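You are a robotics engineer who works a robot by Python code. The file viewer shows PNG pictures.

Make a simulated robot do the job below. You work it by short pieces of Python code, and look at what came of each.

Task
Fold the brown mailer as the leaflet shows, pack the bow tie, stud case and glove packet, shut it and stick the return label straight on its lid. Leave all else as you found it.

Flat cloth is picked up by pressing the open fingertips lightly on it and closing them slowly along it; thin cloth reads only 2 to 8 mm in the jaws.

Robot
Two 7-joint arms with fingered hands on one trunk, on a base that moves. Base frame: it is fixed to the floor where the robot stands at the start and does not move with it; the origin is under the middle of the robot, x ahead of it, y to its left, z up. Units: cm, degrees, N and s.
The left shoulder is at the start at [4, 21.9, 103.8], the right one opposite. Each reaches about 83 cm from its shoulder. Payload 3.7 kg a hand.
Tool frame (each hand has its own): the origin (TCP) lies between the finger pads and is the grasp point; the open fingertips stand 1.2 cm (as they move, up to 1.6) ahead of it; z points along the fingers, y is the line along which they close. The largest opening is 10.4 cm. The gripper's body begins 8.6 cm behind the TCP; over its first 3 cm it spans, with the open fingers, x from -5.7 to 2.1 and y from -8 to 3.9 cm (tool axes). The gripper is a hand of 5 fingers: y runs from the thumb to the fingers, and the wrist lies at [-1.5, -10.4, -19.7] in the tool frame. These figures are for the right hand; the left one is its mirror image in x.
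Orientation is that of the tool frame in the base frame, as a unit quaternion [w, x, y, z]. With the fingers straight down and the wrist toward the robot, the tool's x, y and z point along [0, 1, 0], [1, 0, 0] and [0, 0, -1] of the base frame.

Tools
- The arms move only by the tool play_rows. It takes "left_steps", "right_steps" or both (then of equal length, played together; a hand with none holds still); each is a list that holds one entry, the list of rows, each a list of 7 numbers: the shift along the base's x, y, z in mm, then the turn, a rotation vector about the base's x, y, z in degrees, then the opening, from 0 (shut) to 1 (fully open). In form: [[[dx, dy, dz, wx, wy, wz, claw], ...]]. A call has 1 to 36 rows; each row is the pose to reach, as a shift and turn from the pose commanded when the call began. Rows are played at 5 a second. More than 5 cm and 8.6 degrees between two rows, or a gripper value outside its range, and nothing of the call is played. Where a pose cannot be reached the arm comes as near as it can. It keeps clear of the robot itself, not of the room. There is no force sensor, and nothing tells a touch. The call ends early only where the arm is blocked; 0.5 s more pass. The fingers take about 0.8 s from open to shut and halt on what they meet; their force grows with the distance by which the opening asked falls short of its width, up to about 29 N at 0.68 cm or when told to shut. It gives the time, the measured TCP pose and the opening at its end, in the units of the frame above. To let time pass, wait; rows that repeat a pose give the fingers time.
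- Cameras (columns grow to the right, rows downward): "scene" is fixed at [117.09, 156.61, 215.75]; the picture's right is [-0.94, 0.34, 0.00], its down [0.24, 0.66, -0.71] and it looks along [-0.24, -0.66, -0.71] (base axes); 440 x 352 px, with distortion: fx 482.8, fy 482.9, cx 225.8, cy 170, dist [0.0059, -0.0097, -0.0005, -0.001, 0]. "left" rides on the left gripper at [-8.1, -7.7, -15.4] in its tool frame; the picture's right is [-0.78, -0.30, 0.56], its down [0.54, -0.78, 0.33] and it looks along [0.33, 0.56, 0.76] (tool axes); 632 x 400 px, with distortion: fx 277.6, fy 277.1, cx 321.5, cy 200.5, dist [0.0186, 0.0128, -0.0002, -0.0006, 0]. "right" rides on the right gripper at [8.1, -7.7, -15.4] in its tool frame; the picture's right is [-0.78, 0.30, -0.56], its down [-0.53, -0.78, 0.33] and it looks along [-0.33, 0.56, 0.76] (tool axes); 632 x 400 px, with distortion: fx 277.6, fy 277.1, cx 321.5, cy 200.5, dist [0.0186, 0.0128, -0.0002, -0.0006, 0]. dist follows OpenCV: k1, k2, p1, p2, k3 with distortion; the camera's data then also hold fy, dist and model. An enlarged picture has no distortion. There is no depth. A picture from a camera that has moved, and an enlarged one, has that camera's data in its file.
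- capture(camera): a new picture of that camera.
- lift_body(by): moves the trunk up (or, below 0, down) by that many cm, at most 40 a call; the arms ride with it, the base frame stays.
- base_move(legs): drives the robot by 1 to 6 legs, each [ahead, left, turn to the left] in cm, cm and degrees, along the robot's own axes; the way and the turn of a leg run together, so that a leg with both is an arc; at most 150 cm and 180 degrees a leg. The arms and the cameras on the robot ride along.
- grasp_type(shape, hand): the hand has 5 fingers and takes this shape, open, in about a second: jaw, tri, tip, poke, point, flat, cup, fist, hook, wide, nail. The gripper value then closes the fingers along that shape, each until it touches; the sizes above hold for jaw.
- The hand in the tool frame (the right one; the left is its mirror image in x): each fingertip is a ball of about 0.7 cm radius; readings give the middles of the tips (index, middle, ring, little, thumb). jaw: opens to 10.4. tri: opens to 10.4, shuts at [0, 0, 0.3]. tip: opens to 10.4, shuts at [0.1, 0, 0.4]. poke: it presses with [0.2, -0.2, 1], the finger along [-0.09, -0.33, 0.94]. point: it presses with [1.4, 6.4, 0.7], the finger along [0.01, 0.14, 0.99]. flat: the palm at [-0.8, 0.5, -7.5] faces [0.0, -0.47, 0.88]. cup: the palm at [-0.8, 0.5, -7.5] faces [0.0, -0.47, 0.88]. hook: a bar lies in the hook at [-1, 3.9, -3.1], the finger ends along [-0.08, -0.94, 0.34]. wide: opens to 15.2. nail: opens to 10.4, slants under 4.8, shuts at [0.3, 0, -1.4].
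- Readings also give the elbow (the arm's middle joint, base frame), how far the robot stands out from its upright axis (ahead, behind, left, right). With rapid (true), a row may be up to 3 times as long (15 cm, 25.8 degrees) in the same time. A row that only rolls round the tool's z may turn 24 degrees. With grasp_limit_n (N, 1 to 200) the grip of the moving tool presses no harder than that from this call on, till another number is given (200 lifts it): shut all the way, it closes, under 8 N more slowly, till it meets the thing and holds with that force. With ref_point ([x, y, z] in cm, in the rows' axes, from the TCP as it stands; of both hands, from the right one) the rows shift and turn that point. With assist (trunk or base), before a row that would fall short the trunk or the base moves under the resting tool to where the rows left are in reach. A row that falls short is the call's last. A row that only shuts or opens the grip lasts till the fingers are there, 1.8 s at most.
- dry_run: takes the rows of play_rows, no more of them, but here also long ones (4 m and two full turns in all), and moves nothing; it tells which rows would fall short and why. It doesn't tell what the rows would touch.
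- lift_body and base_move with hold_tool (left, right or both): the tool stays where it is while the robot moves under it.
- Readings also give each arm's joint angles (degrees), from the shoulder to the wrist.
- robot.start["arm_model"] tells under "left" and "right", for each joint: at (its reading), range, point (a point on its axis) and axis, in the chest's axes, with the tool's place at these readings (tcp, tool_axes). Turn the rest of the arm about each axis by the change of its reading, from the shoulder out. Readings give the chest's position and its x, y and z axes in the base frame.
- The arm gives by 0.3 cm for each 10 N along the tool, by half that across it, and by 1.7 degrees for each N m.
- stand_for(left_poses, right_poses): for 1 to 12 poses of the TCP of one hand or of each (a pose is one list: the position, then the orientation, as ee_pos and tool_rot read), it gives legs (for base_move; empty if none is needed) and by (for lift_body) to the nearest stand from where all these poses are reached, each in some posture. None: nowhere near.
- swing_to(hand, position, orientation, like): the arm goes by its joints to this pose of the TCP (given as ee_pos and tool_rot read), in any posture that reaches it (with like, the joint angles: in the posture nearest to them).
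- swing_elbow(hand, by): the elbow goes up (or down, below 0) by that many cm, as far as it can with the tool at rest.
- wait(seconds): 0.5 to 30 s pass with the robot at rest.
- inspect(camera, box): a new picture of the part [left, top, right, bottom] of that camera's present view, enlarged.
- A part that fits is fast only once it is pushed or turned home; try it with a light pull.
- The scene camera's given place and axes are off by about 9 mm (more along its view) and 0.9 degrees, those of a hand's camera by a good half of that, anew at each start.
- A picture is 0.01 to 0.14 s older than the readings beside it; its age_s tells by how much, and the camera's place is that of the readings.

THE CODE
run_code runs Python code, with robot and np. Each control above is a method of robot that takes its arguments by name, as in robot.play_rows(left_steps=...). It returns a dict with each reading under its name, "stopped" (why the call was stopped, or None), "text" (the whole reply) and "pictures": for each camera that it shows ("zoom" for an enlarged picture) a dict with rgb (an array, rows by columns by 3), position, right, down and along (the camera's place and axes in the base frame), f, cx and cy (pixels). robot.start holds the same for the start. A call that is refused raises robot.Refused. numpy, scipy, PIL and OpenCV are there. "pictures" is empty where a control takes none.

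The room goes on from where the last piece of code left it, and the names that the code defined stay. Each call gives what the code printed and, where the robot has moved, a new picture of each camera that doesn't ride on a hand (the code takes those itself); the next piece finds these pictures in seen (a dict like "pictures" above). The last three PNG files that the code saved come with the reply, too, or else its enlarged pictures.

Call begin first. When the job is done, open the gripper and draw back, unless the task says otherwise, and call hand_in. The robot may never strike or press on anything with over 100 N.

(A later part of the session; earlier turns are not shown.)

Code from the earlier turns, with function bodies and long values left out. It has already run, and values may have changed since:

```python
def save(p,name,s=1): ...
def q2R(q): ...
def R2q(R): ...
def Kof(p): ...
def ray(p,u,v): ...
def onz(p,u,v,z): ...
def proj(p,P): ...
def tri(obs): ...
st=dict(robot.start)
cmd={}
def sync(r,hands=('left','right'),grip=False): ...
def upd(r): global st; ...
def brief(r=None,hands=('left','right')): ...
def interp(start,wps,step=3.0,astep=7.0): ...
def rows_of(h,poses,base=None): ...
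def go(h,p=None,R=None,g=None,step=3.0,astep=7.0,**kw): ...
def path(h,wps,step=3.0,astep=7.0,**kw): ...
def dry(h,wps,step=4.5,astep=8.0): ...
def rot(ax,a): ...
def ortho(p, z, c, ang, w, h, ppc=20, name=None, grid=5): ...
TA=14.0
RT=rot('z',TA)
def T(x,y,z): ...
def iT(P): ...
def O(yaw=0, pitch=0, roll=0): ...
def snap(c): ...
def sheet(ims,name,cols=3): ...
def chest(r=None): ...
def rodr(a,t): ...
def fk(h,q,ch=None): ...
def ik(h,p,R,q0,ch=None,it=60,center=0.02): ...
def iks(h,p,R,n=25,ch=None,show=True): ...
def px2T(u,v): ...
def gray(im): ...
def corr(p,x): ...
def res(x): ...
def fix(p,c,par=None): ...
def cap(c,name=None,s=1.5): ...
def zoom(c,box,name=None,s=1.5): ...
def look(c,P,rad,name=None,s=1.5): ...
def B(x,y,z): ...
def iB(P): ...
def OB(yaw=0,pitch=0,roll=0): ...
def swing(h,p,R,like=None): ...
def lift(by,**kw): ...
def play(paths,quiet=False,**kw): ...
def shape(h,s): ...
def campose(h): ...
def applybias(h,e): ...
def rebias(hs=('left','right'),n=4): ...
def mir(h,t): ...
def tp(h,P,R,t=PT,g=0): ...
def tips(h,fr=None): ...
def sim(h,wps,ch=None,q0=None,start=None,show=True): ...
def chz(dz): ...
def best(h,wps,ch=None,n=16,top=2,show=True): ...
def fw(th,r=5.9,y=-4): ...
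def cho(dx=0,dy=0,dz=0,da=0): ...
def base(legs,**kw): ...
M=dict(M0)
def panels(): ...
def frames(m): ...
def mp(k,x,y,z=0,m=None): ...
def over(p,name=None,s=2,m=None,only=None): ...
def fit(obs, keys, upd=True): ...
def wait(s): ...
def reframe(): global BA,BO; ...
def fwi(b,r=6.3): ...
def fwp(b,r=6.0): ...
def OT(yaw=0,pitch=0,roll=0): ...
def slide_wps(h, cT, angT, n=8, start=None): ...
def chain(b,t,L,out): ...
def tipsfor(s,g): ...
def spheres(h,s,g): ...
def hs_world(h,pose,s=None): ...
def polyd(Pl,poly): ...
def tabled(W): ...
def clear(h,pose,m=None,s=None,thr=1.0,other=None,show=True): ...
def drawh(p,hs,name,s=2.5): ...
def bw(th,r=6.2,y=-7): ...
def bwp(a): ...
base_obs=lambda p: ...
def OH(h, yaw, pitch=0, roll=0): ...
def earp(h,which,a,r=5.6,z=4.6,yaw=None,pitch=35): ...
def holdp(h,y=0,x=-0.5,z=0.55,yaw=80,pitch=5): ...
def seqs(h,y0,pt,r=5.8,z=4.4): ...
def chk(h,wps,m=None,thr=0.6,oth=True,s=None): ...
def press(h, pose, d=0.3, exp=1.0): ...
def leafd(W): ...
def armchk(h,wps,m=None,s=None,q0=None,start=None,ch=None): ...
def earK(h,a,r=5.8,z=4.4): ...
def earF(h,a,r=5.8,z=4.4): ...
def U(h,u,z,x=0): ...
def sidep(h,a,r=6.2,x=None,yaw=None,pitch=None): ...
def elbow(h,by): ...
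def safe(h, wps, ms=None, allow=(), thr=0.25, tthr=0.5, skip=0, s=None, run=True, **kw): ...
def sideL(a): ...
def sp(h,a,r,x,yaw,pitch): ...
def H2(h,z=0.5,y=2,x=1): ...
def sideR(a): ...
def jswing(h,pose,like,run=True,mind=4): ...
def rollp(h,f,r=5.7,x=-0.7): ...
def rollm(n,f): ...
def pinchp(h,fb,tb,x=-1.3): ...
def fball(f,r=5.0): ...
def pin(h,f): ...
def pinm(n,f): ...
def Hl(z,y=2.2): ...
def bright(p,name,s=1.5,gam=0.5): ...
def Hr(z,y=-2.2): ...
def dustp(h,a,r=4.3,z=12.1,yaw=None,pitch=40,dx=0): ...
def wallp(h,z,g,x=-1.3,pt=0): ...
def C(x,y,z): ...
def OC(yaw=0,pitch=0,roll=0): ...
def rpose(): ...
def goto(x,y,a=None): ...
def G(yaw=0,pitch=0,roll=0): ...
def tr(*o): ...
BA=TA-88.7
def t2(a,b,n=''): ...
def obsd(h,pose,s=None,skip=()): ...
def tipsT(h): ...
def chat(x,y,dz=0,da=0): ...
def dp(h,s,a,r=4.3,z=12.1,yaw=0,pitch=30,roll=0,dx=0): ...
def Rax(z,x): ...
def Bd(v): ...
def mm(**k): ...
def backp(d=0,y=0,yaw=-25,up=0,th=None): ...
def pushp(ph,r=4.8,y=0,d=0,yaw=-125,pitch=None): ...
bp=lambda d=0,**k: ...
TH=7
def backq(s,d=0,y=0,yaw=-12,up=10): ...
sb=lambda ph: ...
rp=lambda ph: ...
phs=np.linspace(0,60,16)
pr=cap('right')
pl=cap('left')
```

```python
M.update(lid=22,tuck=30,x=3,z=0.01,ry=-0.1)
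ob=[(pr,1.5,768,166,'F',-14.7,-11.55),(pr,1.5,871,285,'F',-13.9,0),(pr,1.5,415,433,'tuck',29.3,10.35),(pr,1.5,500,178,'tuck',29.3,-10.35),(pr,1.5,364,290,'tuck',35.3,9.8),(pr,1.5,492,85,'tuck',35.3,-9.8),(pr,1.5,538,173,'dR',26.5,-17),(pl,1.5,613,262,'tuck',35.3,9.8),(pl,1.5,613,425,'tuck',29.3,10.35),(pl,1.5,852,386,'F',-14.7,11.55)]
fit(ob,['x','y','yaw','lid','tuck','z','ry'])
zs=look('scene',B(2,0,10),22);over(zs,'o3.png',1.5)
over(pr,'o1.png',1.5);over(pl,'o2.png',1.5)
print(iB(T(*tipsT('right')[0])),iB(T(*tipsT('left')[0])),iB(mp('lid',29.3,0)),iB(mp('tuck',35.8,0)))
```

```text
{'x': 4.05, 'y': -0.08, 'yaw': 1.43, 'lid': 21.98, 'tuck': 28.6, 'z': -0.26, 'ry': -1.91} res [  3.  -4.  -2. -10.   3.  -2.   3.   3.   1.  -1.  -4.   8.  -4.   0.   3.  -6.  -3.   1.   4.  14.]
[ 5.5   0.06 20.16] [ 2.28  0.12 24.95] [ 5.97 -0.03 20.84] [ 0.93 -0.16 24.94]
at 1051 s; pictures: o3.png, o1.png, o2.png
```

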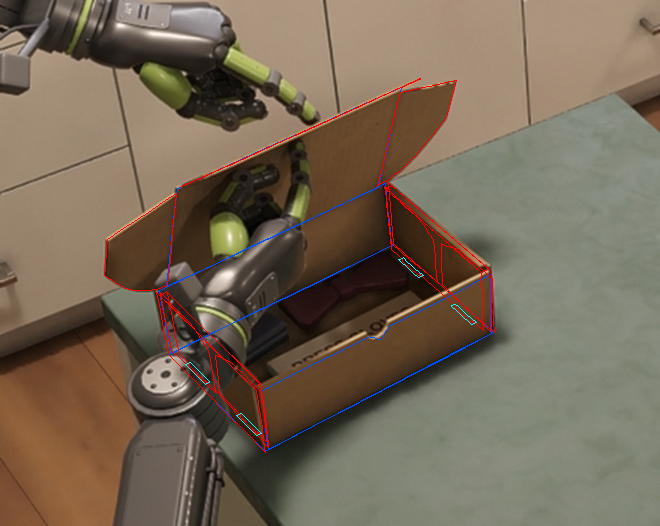

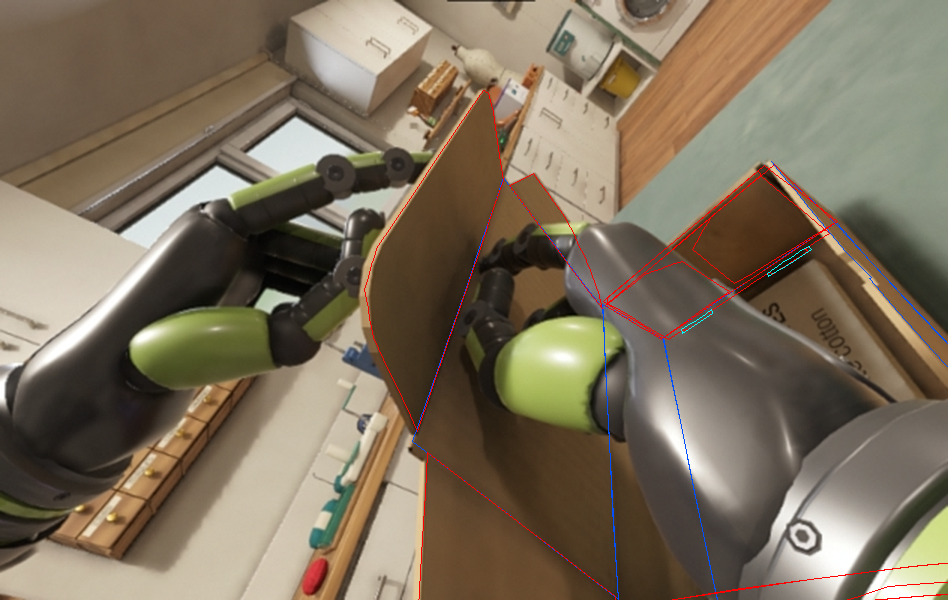

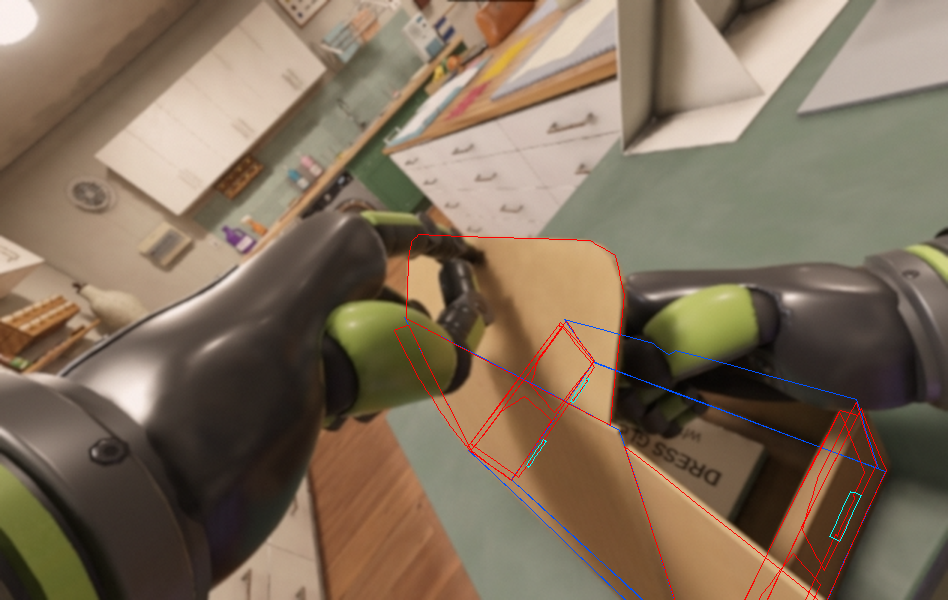

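```python
reframe()
def both(th,ph,s,r,d=0):
    global TH
    TH=th;return pushp(ph,r,pitch=np.interp(ph+th,[7,67,107],[40,23.2,12])),backq(s,d)
def chk2(th,ph,s,r,d=0):
    L,R_=both(th,ph,s,r,d);m=mm(lid=th,tuck=ph);print((th,ph),'R',clear('right',R_,m,thr=0.8,show=False)[:4],'\n     L',clear('left',L,m,thr=0.8,other=(R_,),show=False)[:4])
L,R_=both(23,29,0.45,5.3);print(iB(L[0]),iB(cmd['left'][0]),iB(R_[0]),iB(cmd['right'][0]))
for a in ((23,45,0.9,5.2),(22,66,1.3,4.8),(12,85,2.1,4.5),(4,101,2.7,4.3)): chk2(*a)
```

```text
B at T [ 22.57 -11.11  80.  ] ang -83.42260105038568
[ 3.2   3.79 22.1 ] [ 2.78  3.96 22.26] [ 3.29  6.11 18.84] [ 3.29  6.11 19.05]
(23, 45) R [(-0.0, 'lid', 'idxTIP'), (0.4, 'tuck', 'idxTIP'), (0.6, 'lid', 'idx2'), (0.7, 'tuck', 'idx2')] 
     L [(0.0, 'tuck', 'idxTIP'), (0.6, 'tuck', 'idx2')]
(22, 66) R [(-0.0, 'lid', 'idxTIP'), (0.6, 'lid', 'idx2'), (0.7, 'tuck', 'idxTIP')] 
     L [(0.0, 'tuck', 'idxTIP'), (0.6, 'tuck', 'idx2'), (2.1, 'other:idx1', 'idxTIP')]
(12, 85) R [(-0.0, 'lid', 'idxTIP'), (0.6, 'lid', 'idx2')] 
     L [(0.0, 'tuck', 'idxTIP'), (0.6, 'tuck', 'idx2'), (2.0, 'other:idx1', 'idxTIP')]
(4, 101) R [(-0.0, 'lid', 'idxTIP'), (0.6, 'lid', 'idx2')] 
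     L [(0.0, 'tuck', 'idxTIP'), (0.6, 'tuck', 'idx2'), (1.8, 'other:idx1', 'idxTIP')]
at 1051 s; pictures: none, as the robot has not moved
```

```python
def keyseq(keys,n):
    K=np.array(keys,float);t=np.linspace(0,len(K)-1,n);return [tuple(np.interp(u,range(len(K)),K[:,j]) for j in range(K.shape[1])) for u in t]
seq=[both(*a) for a in keyseq([(23,33,0.45,5.4),(23,45,0.9,5.2),(21,68,1.3,4.8)],10)]
play({'left':[a for a,b in seq],'right':[b for a,b in seq]})
M.update(lid=21,tuck=66)
pr=cap('right');over(pr,'o1.png',1.5)
pl=cap('left');over(pl,'o2.png',1.5)
zs=look('scene',B(0,0,10),22);over(zs,'o3.png',1.5)
```

```text
left [99.5, -1.16, 100.57] err [0.09 0.22 0.19] rot [0.2 0.5 0.2] gap 0.0 j [87.0, 36.5, -80.6, 111.8, 48.4, -61.3, 54.6] elb [130.5, -30.87, 112.22]
right [101.7, -1.91, 97.8] err [-0.03  0.03 -0.44] rot [ 0.2 -0.2 -0.6] gap 9.61 j [35.2, 31.7, -57.1, 103.6, 129.5, 9.6, 11.5] elb [120.79, 45.25, 91.32]
at 1053 s; pictures: scene, o1.png, o2.png, o3.png
```

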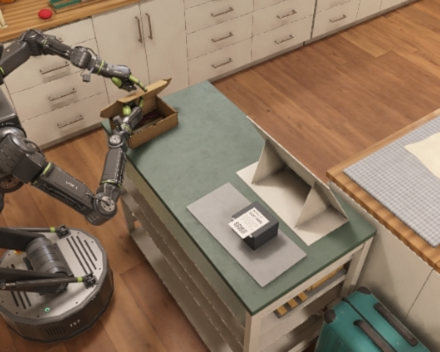

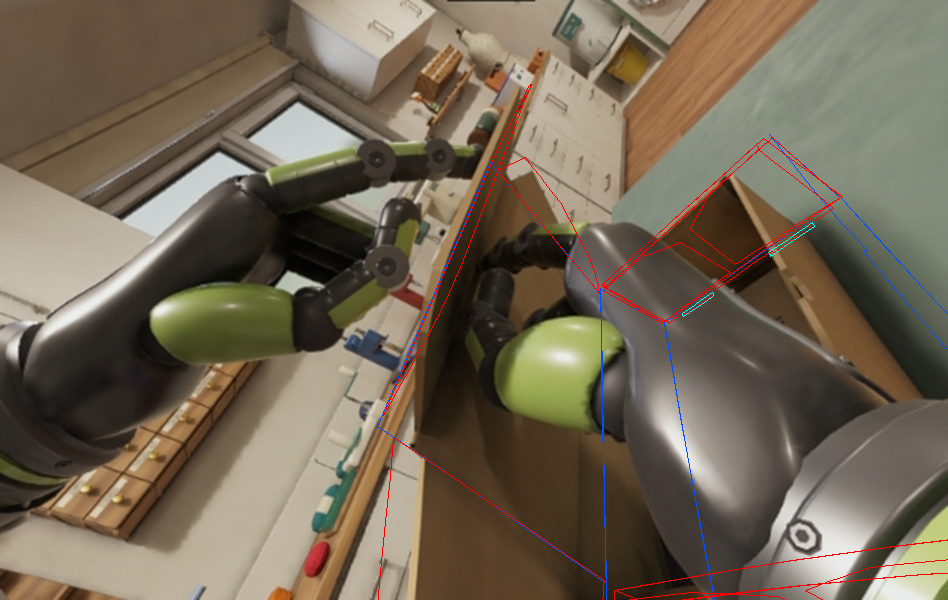

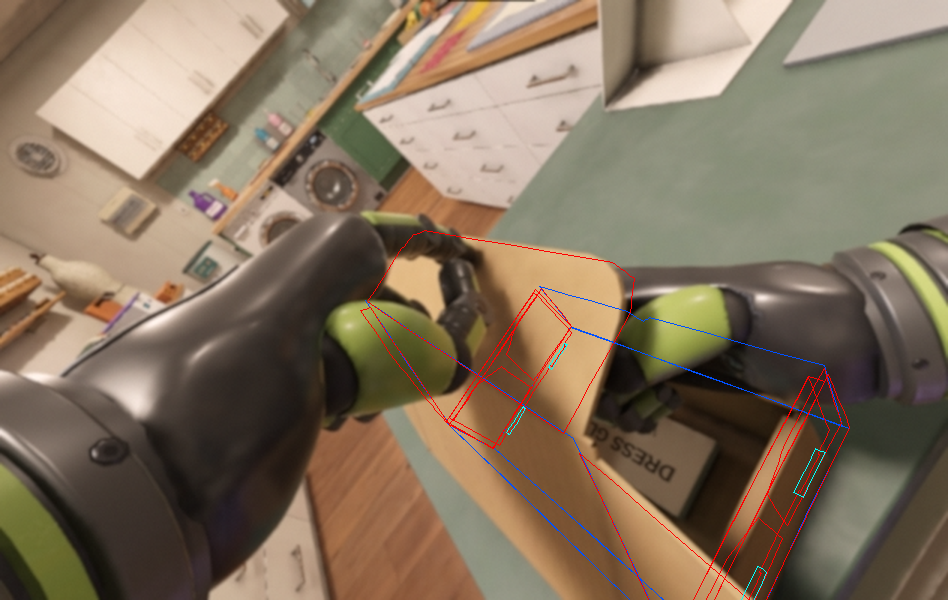

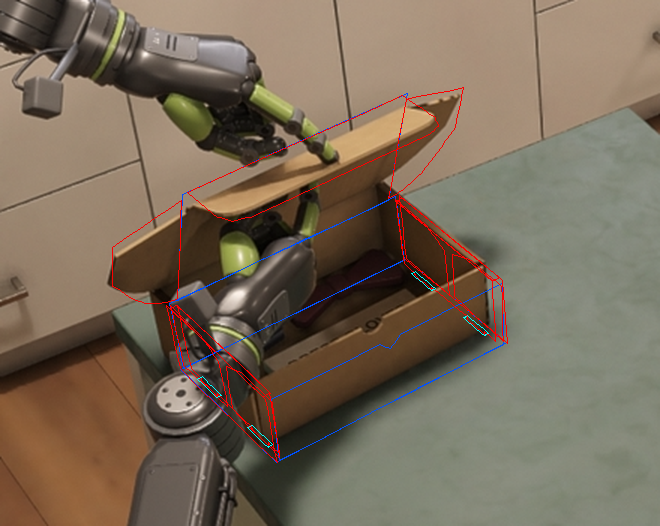

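```python
TH=21
path('left',[pushp(45,5.0,pitch=22),pushp(10,6,pitch=30),pushp(-30,7,d=2,pitch=35),pushp(-30,7,d=8,pitch=35)],step=1.2,astep=4)
p,R_,g=cmd['right']
path('right',[(p+Bd([-3,0,-0.8]),R_,0),(p+Bd([-9,0,0.5]),R_,0)],step=1.5)
M.update(lid=12,tuck=20,x=3)
pr=cap('right','r.png');over(pr,'o1.png',1.5)
pl=cap('left');over(pl,'o2.png',1.5)
zs=look('scene',B(2,0,10),22);over(zs,'o3.png',1.5)
```

```text
left [104.06, -14.69, 103.36] err [0.29 0.32 0.62] rot [ 0.2  0.7 -0.5] gap 0.0 j [79.0, 68.3, -76.8, 123.6, 40.4, -33.3, 50.7] elb [146.34, -38.66, 111.36]
right [98.52, 6.4, 98.63] err [-0.04 -0.08 -0.11] rot [ 0.3  0.2 -0.1] gap 9.61 j [26.9, 39.1, -40.9, 104.1, 133.4, -5.5, 9.8] elb [124.05, 50.26, 90.98]
at 1059 s; pictures: scene, o1.png, o2.png, o3.png
```

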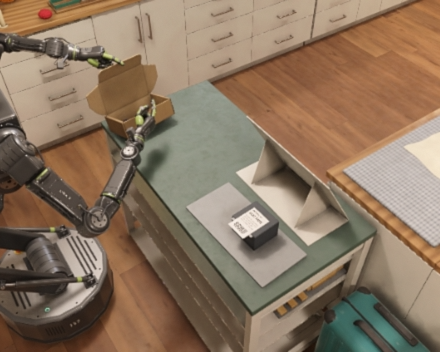

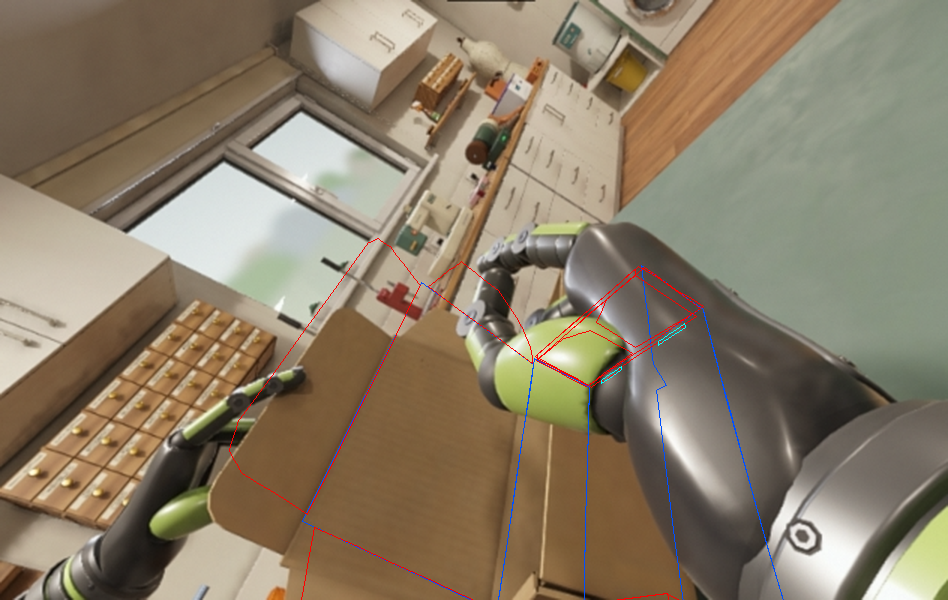

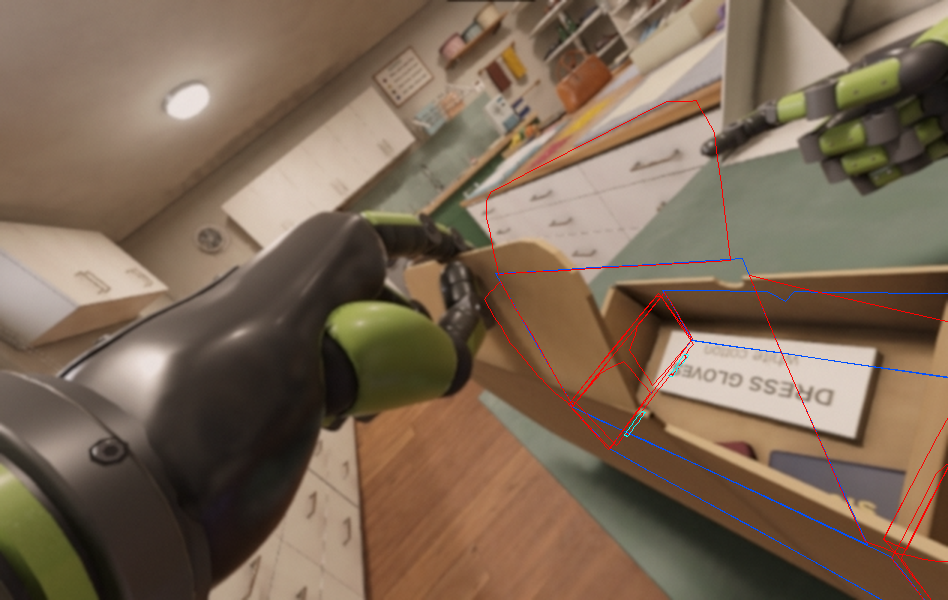

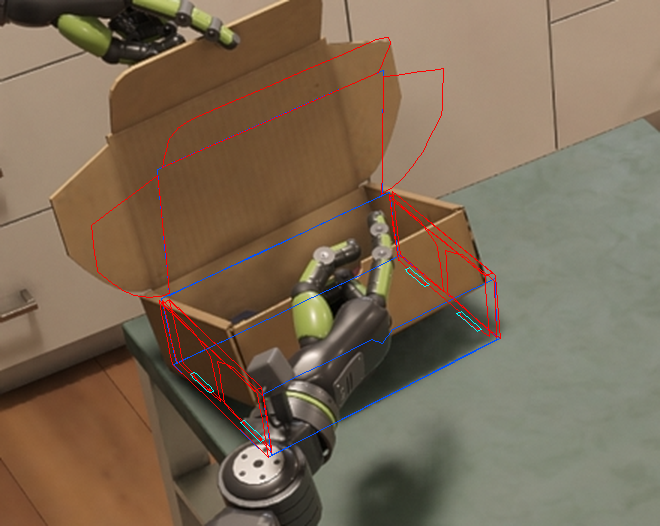

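```python
M.update(lid=0,tuck=25,x=5,z=2.5,ry=20,rx=0.1)
ob=[(pr,1.5,342,310,'tuck',35.3,-9.8),(pr,1.5,385,335,'tuck',29.3,-10.35),(pr,1.5,211,505,'tuck',35.3,9.8),(pr,1.5,284,553,'tuck',29.3,10.35),(pl,1.5,612,287,'F',-14.7,-11.55),(pl,1.5,730,286,'F',-13.9,0),(pl,1.5,638,408,'tuck',29.3,10.35),(pl,1.5,545,243,'tuck',35.3,9.8),(zs,1.5,465,208,'F',-14.7,-11.55),(zs,1.5,232,325,'F',-14.7,11.55),(zs,1.5,362,183,'K',14.6,-11.55),(zs,1.5,143,298,'K',14.6,11.55),(zs,1.5,483,258,'base',-7.6,-11.85)]
fit(ob,['x','y','yaw','lid','tuck','z','ry','rx'])
over(zs,'o3.png',1.5);over(pr,'o1.png',1.5);over(pl,'o2.png',1.5)
for n,P in dict(backbot_n=mp('base',7.6,11.85),backbot_f=mp('base',7.6,-11.85),frontbot=mp('base',-7.6,0),hinge=mp('lid',14.6,0),crease=mp('lid',29.3,0),tip=mp('tuck',35.8,0)).items(): print(n,iB(P),iT(P))
print('finger',iB(T(*tipsT('left')[0])),iB(T(*tipsT('left')[4])), 'dir',rot('z',-BA)@cmd['left'][1]@np.array([0,0.14,0.99]))
```

```text
{'x': 3.98, 'y': 0.01, 'yaw': 3.44, 'lid': 13.86, 'tuck': 20.93, 'z': 2.8, 'ry': 20.13, 'rx': 0.05} res [-1. -3.  6.  2. -7. -1. -1. -2. -4. -2. -5. -2.  2.  1.  3.  3. -4. -5.  4. -2. -1. -4. -0. -7.  2. 18.]
backbot_n [10.39 12.27  0.39] [ 35.95 -20.02  80.39]
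backbot_f [ 11.81 -11.38   0.37] [ 12.61 -24.15  80.37]
frontbot [-3.15 -0.42  5.61] [21.8  -8.03 85.61]
hinge [13.66  0.59  6.95] [ 24.72 -24.61  86.95]
crease [15.66  0.7  21.51] [ 25.06 -26.59 101.51]
tip [14.19  0.61 27.84] [ 24.8  -25.14 107.84]
finger [12.71  0.51 26.94] [14.78  4.05 27.23] dir [-0.39 -0.56 -0.73]
at 1059 s; pictures: o3.png, o1.png, o2.png
```

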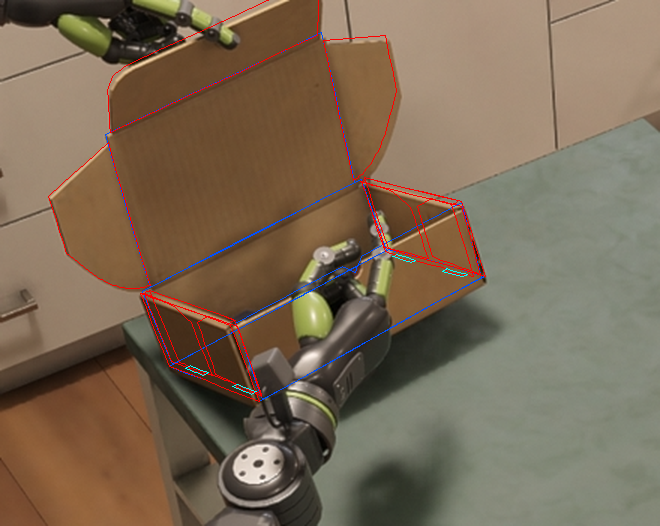

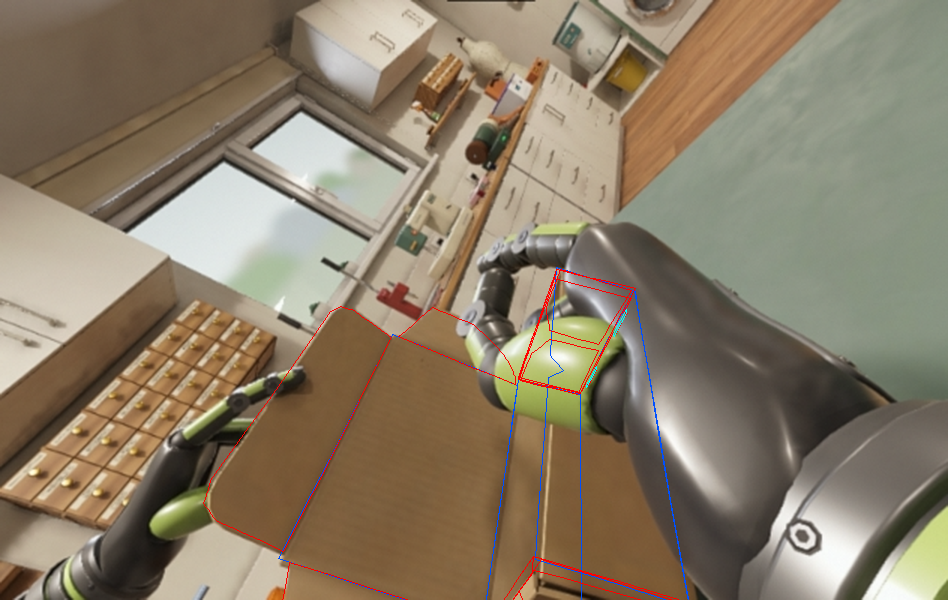

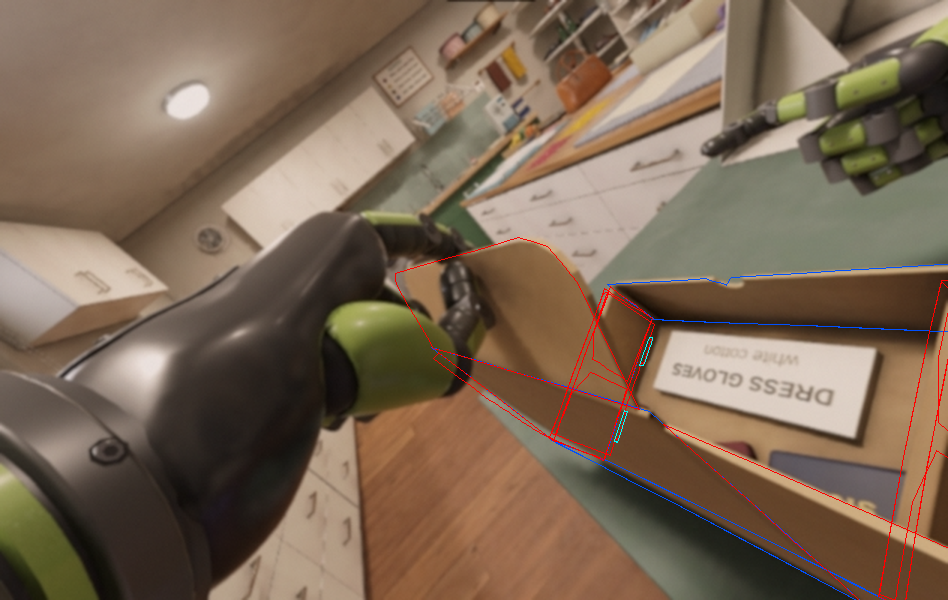

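```python
p,R_,g=cmd['left']
path('left',[(p+Bd([-1.5,0,0.5]),R_,0),(p+Bd([-5,0,0.7]),R_,0),(p+Bd([-9.3,0,0.3]),R_,0)],step=0.6)
M.update(z=0,ry=0,rx=0,x=3.6,lid=12,tuck=20)
pr=cap('right','r.png');over(pr,'o1.png',1.5)
pl=cap('left');over(pl,'o2.png',1.5)
zs=look('scene',B(2,0,10),22);over(zs,'o3.png',1.5)
```

```text
left [100.6, -6.21, 103.04] err [ 0.1   0.09 -0.  ] rot [-0.1 -0.2 -0.1] gap 0.0 j [78.4, 50.9, -75.8, 122.2, 29.8, -48.3, 60.4] elb [137.77, -35.03, 108.97]
at 1063 s; pictures: scene, o1.png, o2.png, o3.png
```

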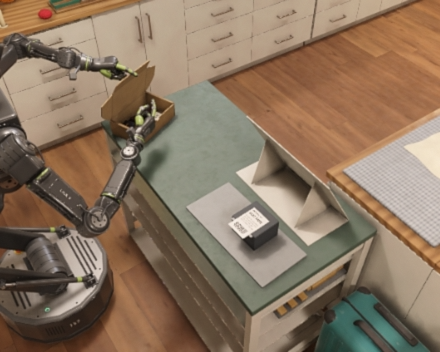

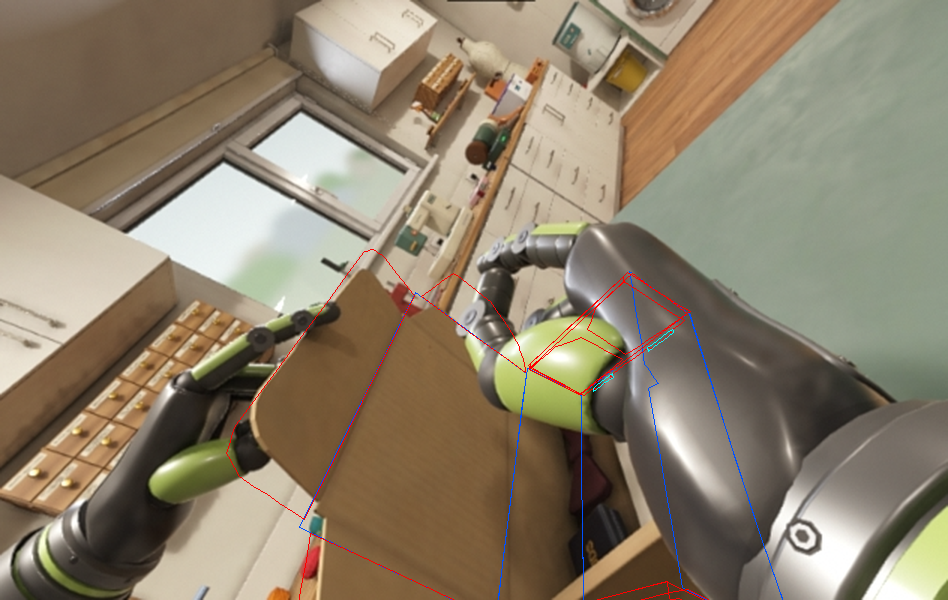

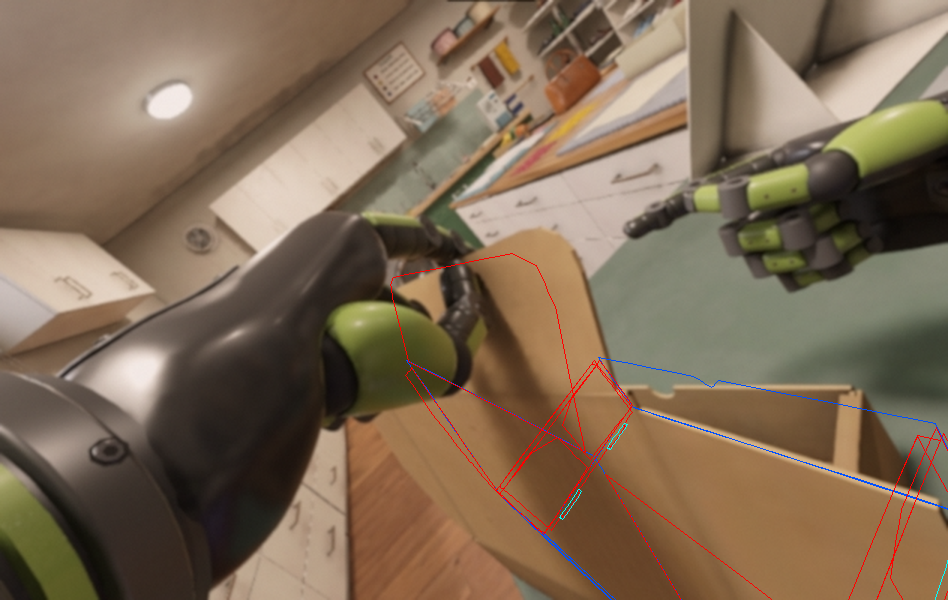

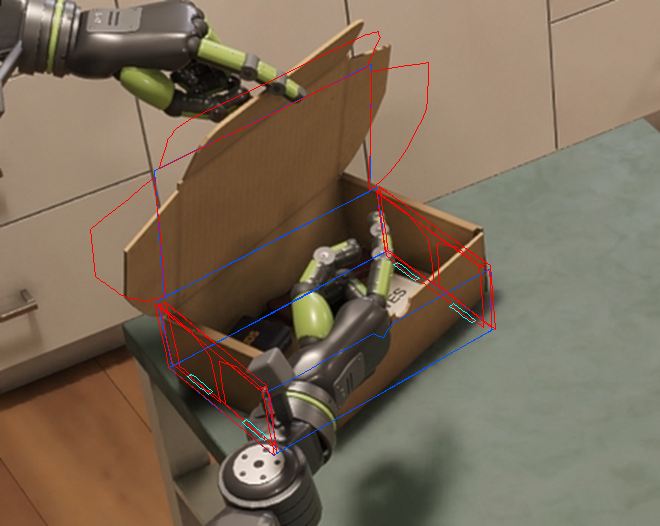

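```python
M.update(yaw=18,z=0.01,ry=0.1,rx=0.1)
ob=[(pr,1.5,361,269,'tuck',35.3,-9.8),(pr,1.5,405,314,'tuck',29.3,-10.35),(pr,1.5,253,420,'tuck',35.3,9.8),(pr,1.5,316,501,'tuck',29.3,10.35),(pl,1.5,856,388,'F',-14.7,11.55),(pl,1.5,660,394,'F',-13.9,0),(pl,1.5,610,387,'tuck',29.3,10.35),(pl,1.5,562,235,'tuck',35.3,9.8),(zs,1.5,483,233,'F',-14.7,-11.55),(zs,1.5,341,175,'K',14.6,-11.55),(zs,1.5,160,319,'K',14.6,11.55),(zs,1.5,126,250,'dL',26.5,17),(zs,1.5,389,46,'dR',26.5,-17)]
fit(ob,['x','y','yaw','lid','tuck','z','ry','rx'])
over(zs,'o3.png',1.5);over(pr,'o1.png',1.5);over(pl,'o2.png',1.5)
for n,P in dict(backbot_n=mp('base',7.6,11.85),backbot_f=mp('base',7.6,-11.85),frontbot_n=mp('base',-7.6,11.85),frontbot_f=mp('base',-7.6,-11.85),tip=mp('tuck',35.8,0)).items(): print(n,iB(P),iT(P))
print('table corner',iT(onz(zs,123/1.5,325/1.5,80)),iT(onz(zs,647/1.5,118/1.5,80)),iT(onz(zs,300/1.5,527/1.5,80)))
```

```text
{'x': 5.0, 'y': -0.95, 'yaw': 17.86, 'lid': 14.6, 'tuck': 18.2, 'z': -0.01, 'ry': -0.71, 'rx': 0.16} res [ 7. -2. -1.  2. -3. -4.  2. -1. -4. -1.  6.  0.  7.  8. -4. -5. -1.  0. -2. -1.  5. -6. -4. -1.  0. -2.]
backbot_n [ 8.6  12.66  0.31] [ 36.13 -18.2   80.31]
backbot_f [15.87 -9.9   0.25] [ 14.55 -28.01  80.25]
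frontbot_n [-5.87  7.99  0.13] [29.84 -4.37 80.13]
frontbot_f [  1.4  -14.56   0.06] [  8.26 -14.17  80.06]
tip [ 5.72 -0.8  27.13] [ 22.43 -16.88 107.13]
table corner [ 36.92 -27.66  80.  ] [-18.19 -28.88  80.  ] [35.22  3.52 80.  ]
at 1063 s; pictures: o3.png, o1.png, o2.png
```

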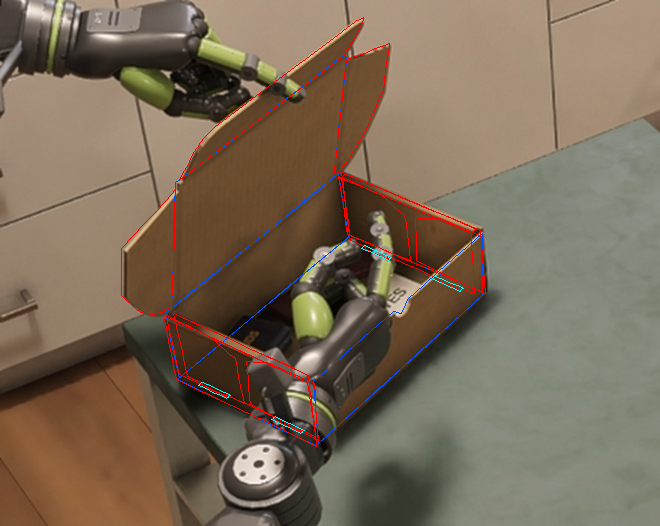

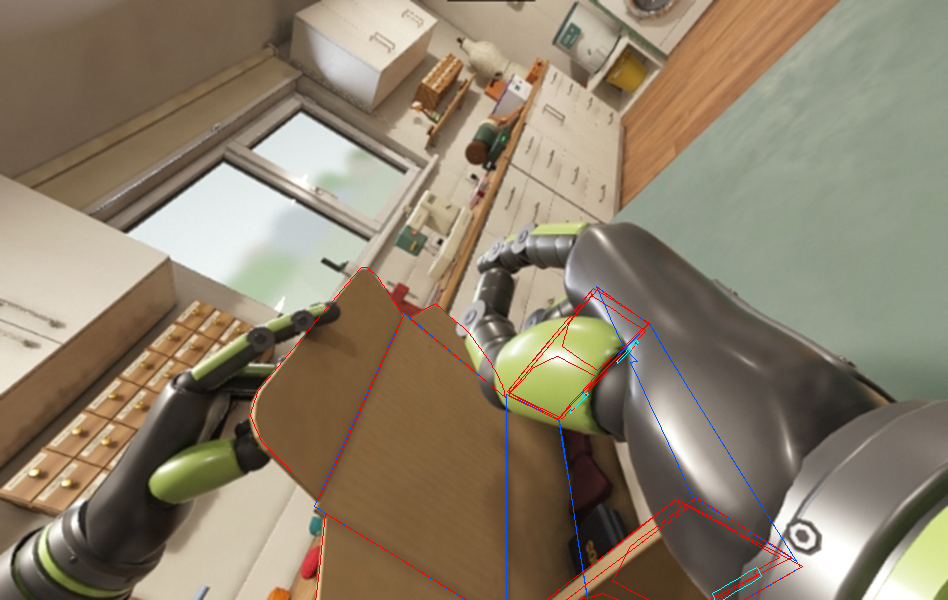

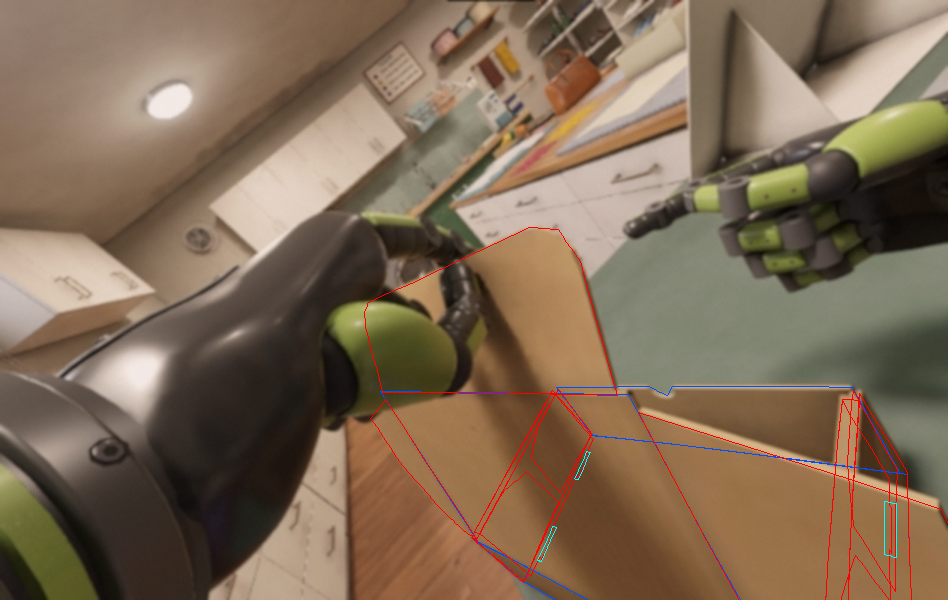

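```python
M.update(z=0,ry=0,rx=0);reframe()
p,R_,g=cmd['left']
path('left',[(p+np.array([0,0,3]),R_,0),(p+np.array([0,0,9]),R_,0)],step=0.7)
pr=cap('right','r.png');over(pr,'o1.png',1.5)
pl=cap('left');over(pl,'o2.png',1.5)
zs=look('scene',B(0,0,10),22);over(zs,'o3.png',1.5)
```

```text
B at T [ 22.19 -16.19  80.  ] ang -65.56321574109349
left [100.63, -5.99, 112.2] err [0.13 0.31 0.16] rot [-0.3 -0.2 -0.1] gap 0.0 j [92.7, 49.2, -73.4, 119.1, 48.1, -53.7, 53.9] elb [136.76, -34.78, 114.5]
at 1066 s; pictures: scene, o1.png, o2.png, o3.png
```

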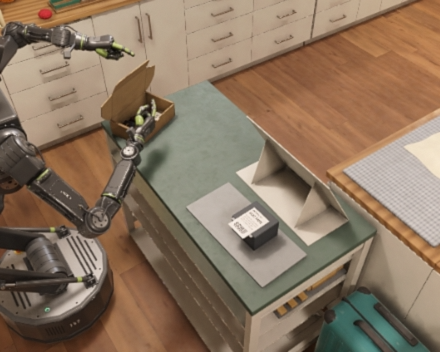

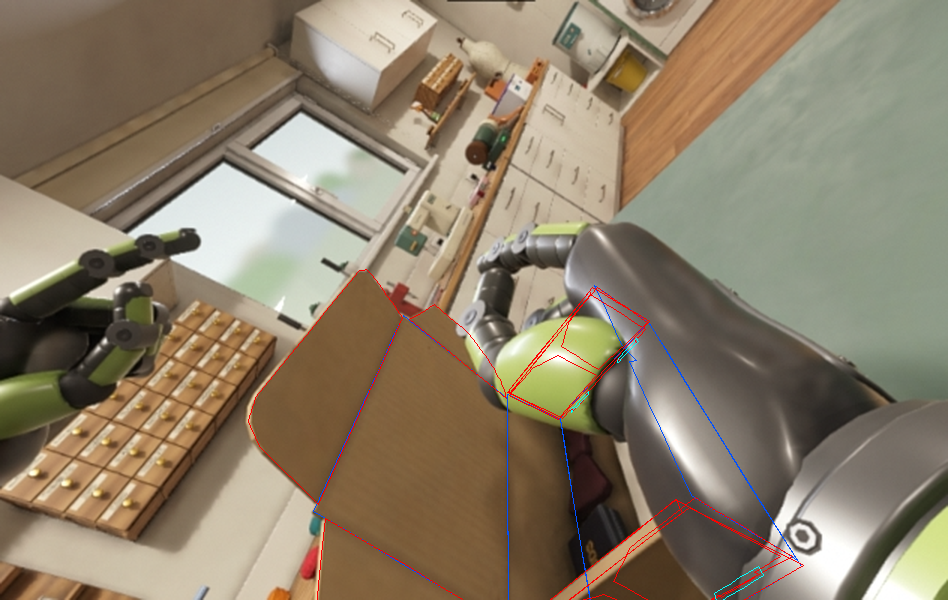

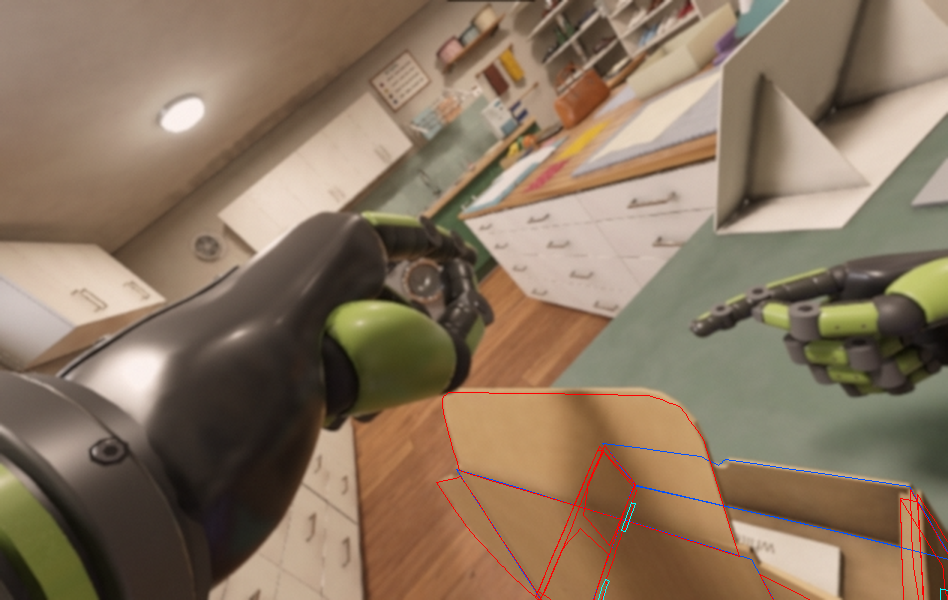

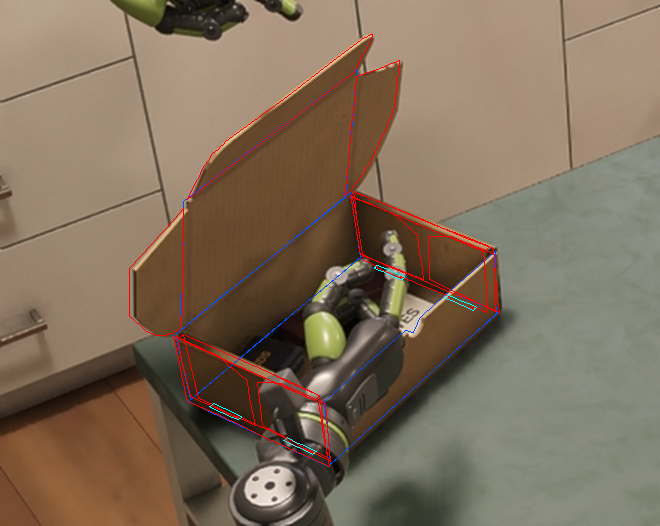

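```python
p,R_,g=cmd['right']
w=[(p+RT@np.array([2,8,5]),R_,0),(T(30,14,106),G(60,25),0)]
sim('right',w);safe('right',w)
go('left',T(36,-30,122),G(-15,25))
shape('right','jaw');go('right',g=0.4)
goto(72,-8,181)
rebias(n=2)
fp=lambda z,g=0.4:(B(-7.85,1.0,z),OB(0,0),g)
w=[fp(16),fp(4.6)]
sim('right',w)
print(clear('right',fp(4.6),thr=1.5))
print(brief())
```

```text
[ 17.  44. -18. 112. 109. -20.  40.] e 0.0 m 32 elb [67. 33. 91.] wr [42. 21. 99.]
[ 49.  52. -15.  98. 100. -77. -30.] e 0.0 m 38 elb [ 60.  37. 101.] wr [ 38.  30. 119.]
right [95.84, 25.62, 105.95] err [ 0.12 -0.22 -0.05] rot [-0.1  0.1  0.3] gap 9.61 j [54.4, 60.6, -28.4, 98.4, 108.7, -67.6, -32.3] elb [120.3, 58.06, 105.31]
left [112.23, -15.16, 121.82] err [ 0.04  0.24 -0.18] rot [-0.  -0.2 -0.2] gap 0.0 j [112.5, 62.1, -65.3, 122.5, 78.1, -79.0, 48.1] elb [144.75, -37.45, 120.06]
jaw [[0.57, 5.62, 0.43], [-1.08, 5.55, 0.39], [-2.84, 5.3, 0.2], [-4.31, 4.77, -1.41], [0.2, -5.24, 0.4]] 9.56
right [95.82, 25.6, 105.97] err [ 0.1  -0.24 -0.03] rot [-0.   0.2  0.3] gap 4.08 j [55.5, 61.2, -30.0, 98.2, 109.6, -66.8, -32.7] elb [120.48, 57.81, 105.14]
None [142.34, 14.88, -164.8] T: [ 72.24  -7.96 113.04] [56.1, 36.4, 56.3, 56.7]
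(array([72.24, -7.96]), np.float64(-178.9478965932282))
bias left [-0.23 -0.15 -0.12  0.02  0.02  0.08]
bias right [-0.19 -0.05 -0.03  0.    0.    0.  ]
[ 82.  12. -67.  58. 106. -90. -67.] e 0.0 m 25 elb [ 36.  18. 109.] wr [ 14.   0. 116.]
[ 72.  11. -70.  55. 102. -82. -75.] e 0.0 m 33 elb [ 38.  18. 104.] wr [ 14.   0. 104.]
    []
[]
left [103.89, -15.72, 121.86] err [-0.04 -0.03  0.05] rot [-0.  0.  0.] gap 0.0 j [112.4, 62.1, -65.2, 122.4, 78.1, -79.0, 48.0] elb [136.29, -37.51, 120.12]
right [87.07, 24.89, 105.95] err [-0.03 -0.07  0.03] rot [0. 0. 0.] gap 4.03 j [55.5, 61.1, -29.9, 97.9, 109.6, -67.0, -32.8] elb [111.39, 57.43, 105.36]
None
at 1080 s; pictures: scene
```

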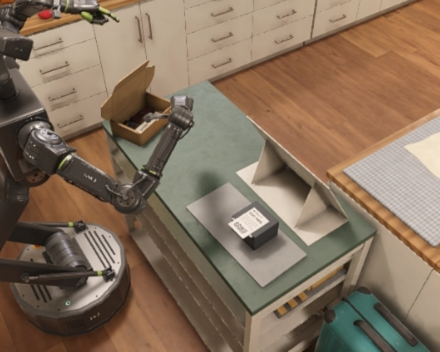

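```python
safe('right',[(B(-13,1,16),OB(0,0),0.4),fp(11)])
rebias('right',2)
pr=cap('right');over(pr,'o1.png',1.5)
```

```text
right [91.45, 1.51, 90.84] err [ 0.1   0.08 -0.16] rot [0.2 0.1 0.1] gap 4.03 j [72.6, 11.2, -58.2, 59.3, 95.3, -91.8, -69.0] elb [102.04, 31.41, 104.86]
bias right [ 0.09  0.05 -0.    0.22  0.08  0.1 ]
at 1084 s; pictures: scene, o1.png
```

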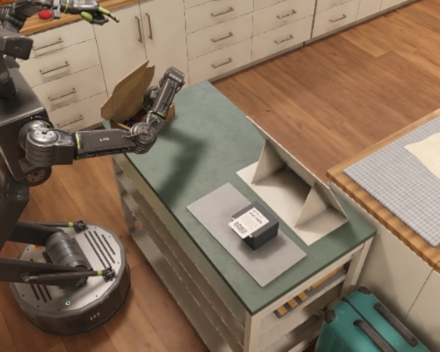

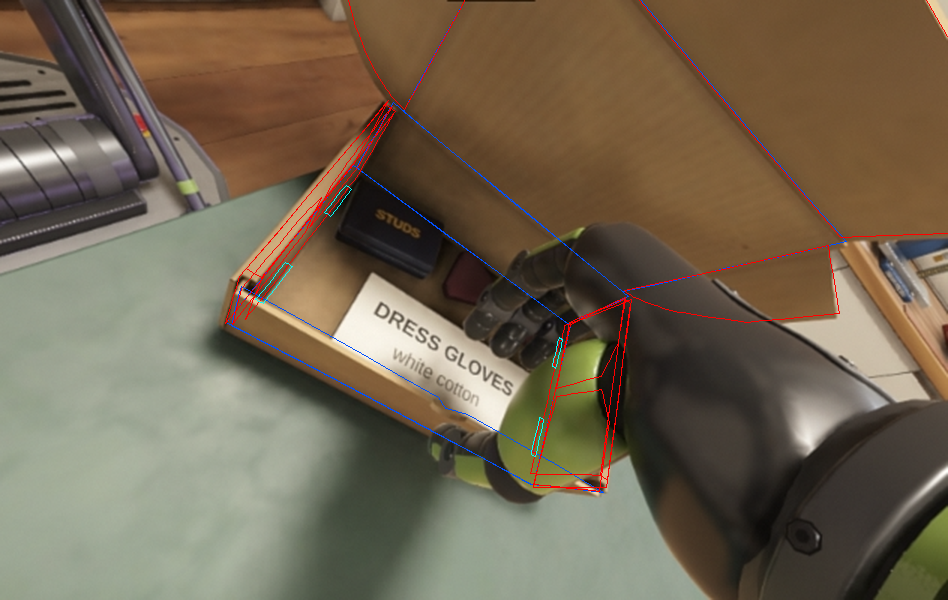

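```python
safe('right',[fp(4.6)],step=2)
go('right',g=0,grasp_limit_n=22)
w=slide_wps('right',(18.5,-6),-80,n=6)
sim('right',w[-1:]);dry('right',w)
path('right',w,step=1,astep=2)
BO=T(18.5,-6,80);BA=TA-80
pr=cap('right');over(pr,'o1.png',1.5)
```

```text
right [91.34, 1.37, 84.71] err [-0.01 -0.06  0.11] rot [0.2 0.1 0.1] gap 4.03 j [67.2, 10.2, -59.3, 56.0, 92.2, -87.7, -74.5] elb [103.08, 30.88, 102.37]
right [91.4, 1.52, 84.65] err [0.05 0.09 0.05] rot [0.1 0.  0.2] gap 0.0 j [67.2, 10.2, -59.3, 56.1, 92.2, -87.7, -74.5] elb [103.08, 30.88, 102.37]
[ 66.  27. -62.  65.  98. -81. -68.] e 0.0 m 34 elb [ 40.  26. 102.] wr [ 15.  12. 104.]
every row is in reach
right fingertips at the last pose, as now bent (base frame): [[87.9, 11.1, 84.3], [86.4, 10.3, 84.3], [84.8, 9.7, 84.6], [83.4, 9.2, 85.9], [86.8, 12.0, 84.4]]
right [87.2, 11.18, 84.67] err [ 0.08 -0.05  0.07] rot [-0.4 -0.1  0.2] gap 0.0 j [63.8, 26.0, -55.8, 65.6, 94.1, -84.3, -68.2] elb [103.49, 39.85, 101.21]
at 1091 s; pictures: scene, o1.png
```

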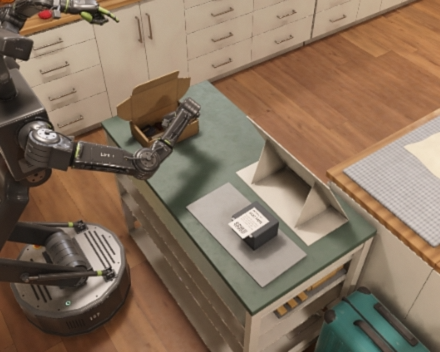

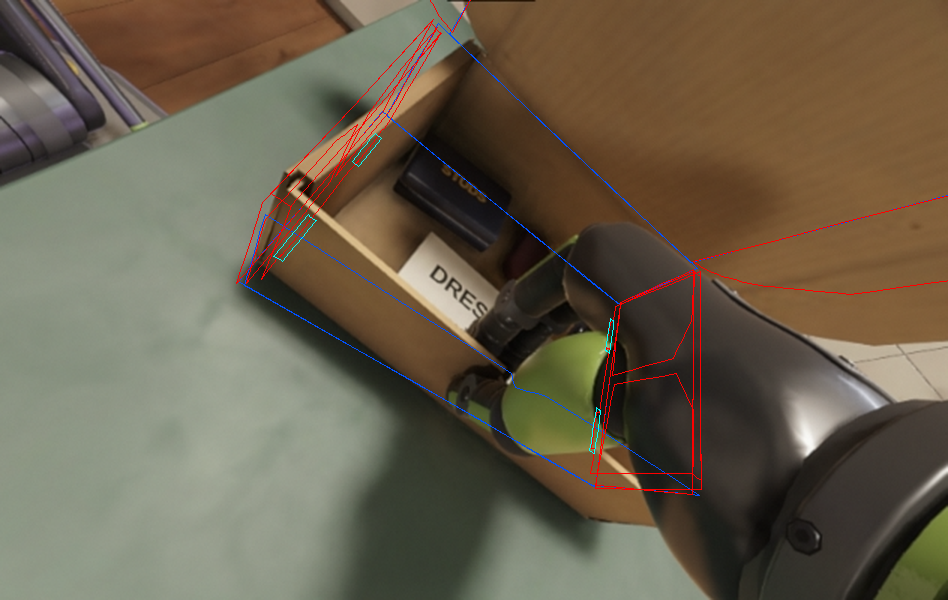

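```python
zs=look('scene',B(0,0,10),22,'zs.png')
M.update(yaw=-8,z=0.01,ry=0.1,rx=0.1,x=0.1,y=0.1)
ob=[(pr,1.5,289,186,'F',-14.7,11.55),(pr,1.5,246,281,'base',-7.65,11.85),(pr,1.5,478,47,'K',14.6,11.55),(pr,1.5,588,519,'base',-7.65,-11.85),(pr,1.5,286,173,'sL',-7.65,18.9),(pr,1.5,470,41,'sL',7.65,18.9)]
fit(ob,['x','y','yaw','F'])
fit(ob,['x','y','yaw','F','z','rx','ry'],upd=False)
over(zs,'o3.png',1.5);over(pr,'o1.png',1.5)
print(st['right_fingertips'])
```

```text
{'x': -0.57, 'y': -0.91, 'yaw': -7.56, 'F': 88.89} res [  1.   1.   5. -15.  -4.  -2.   0.   4.  -3.   9.  -1.   0.]
{'x': -0.87, 'y': -0.8, 'yaw': -6.68, 'F': 87.05, 'z': 0.13, 'rx': 1.32, 'ry': 2.25} res [  2.   2.   1. -13.  -6.  -2.   2.   6.   1.   6.  -2.  -0.]
[[0.59, 0.7, 0.37], [-0.86, 0.57, 0.39], [-2.7, 0.35, 0.02], [-4.19, 0.12, -1.26], [0.15, -0.67, 0.26]]
at 1091 s; pictures: zs.png, o3.png, o1.png
```

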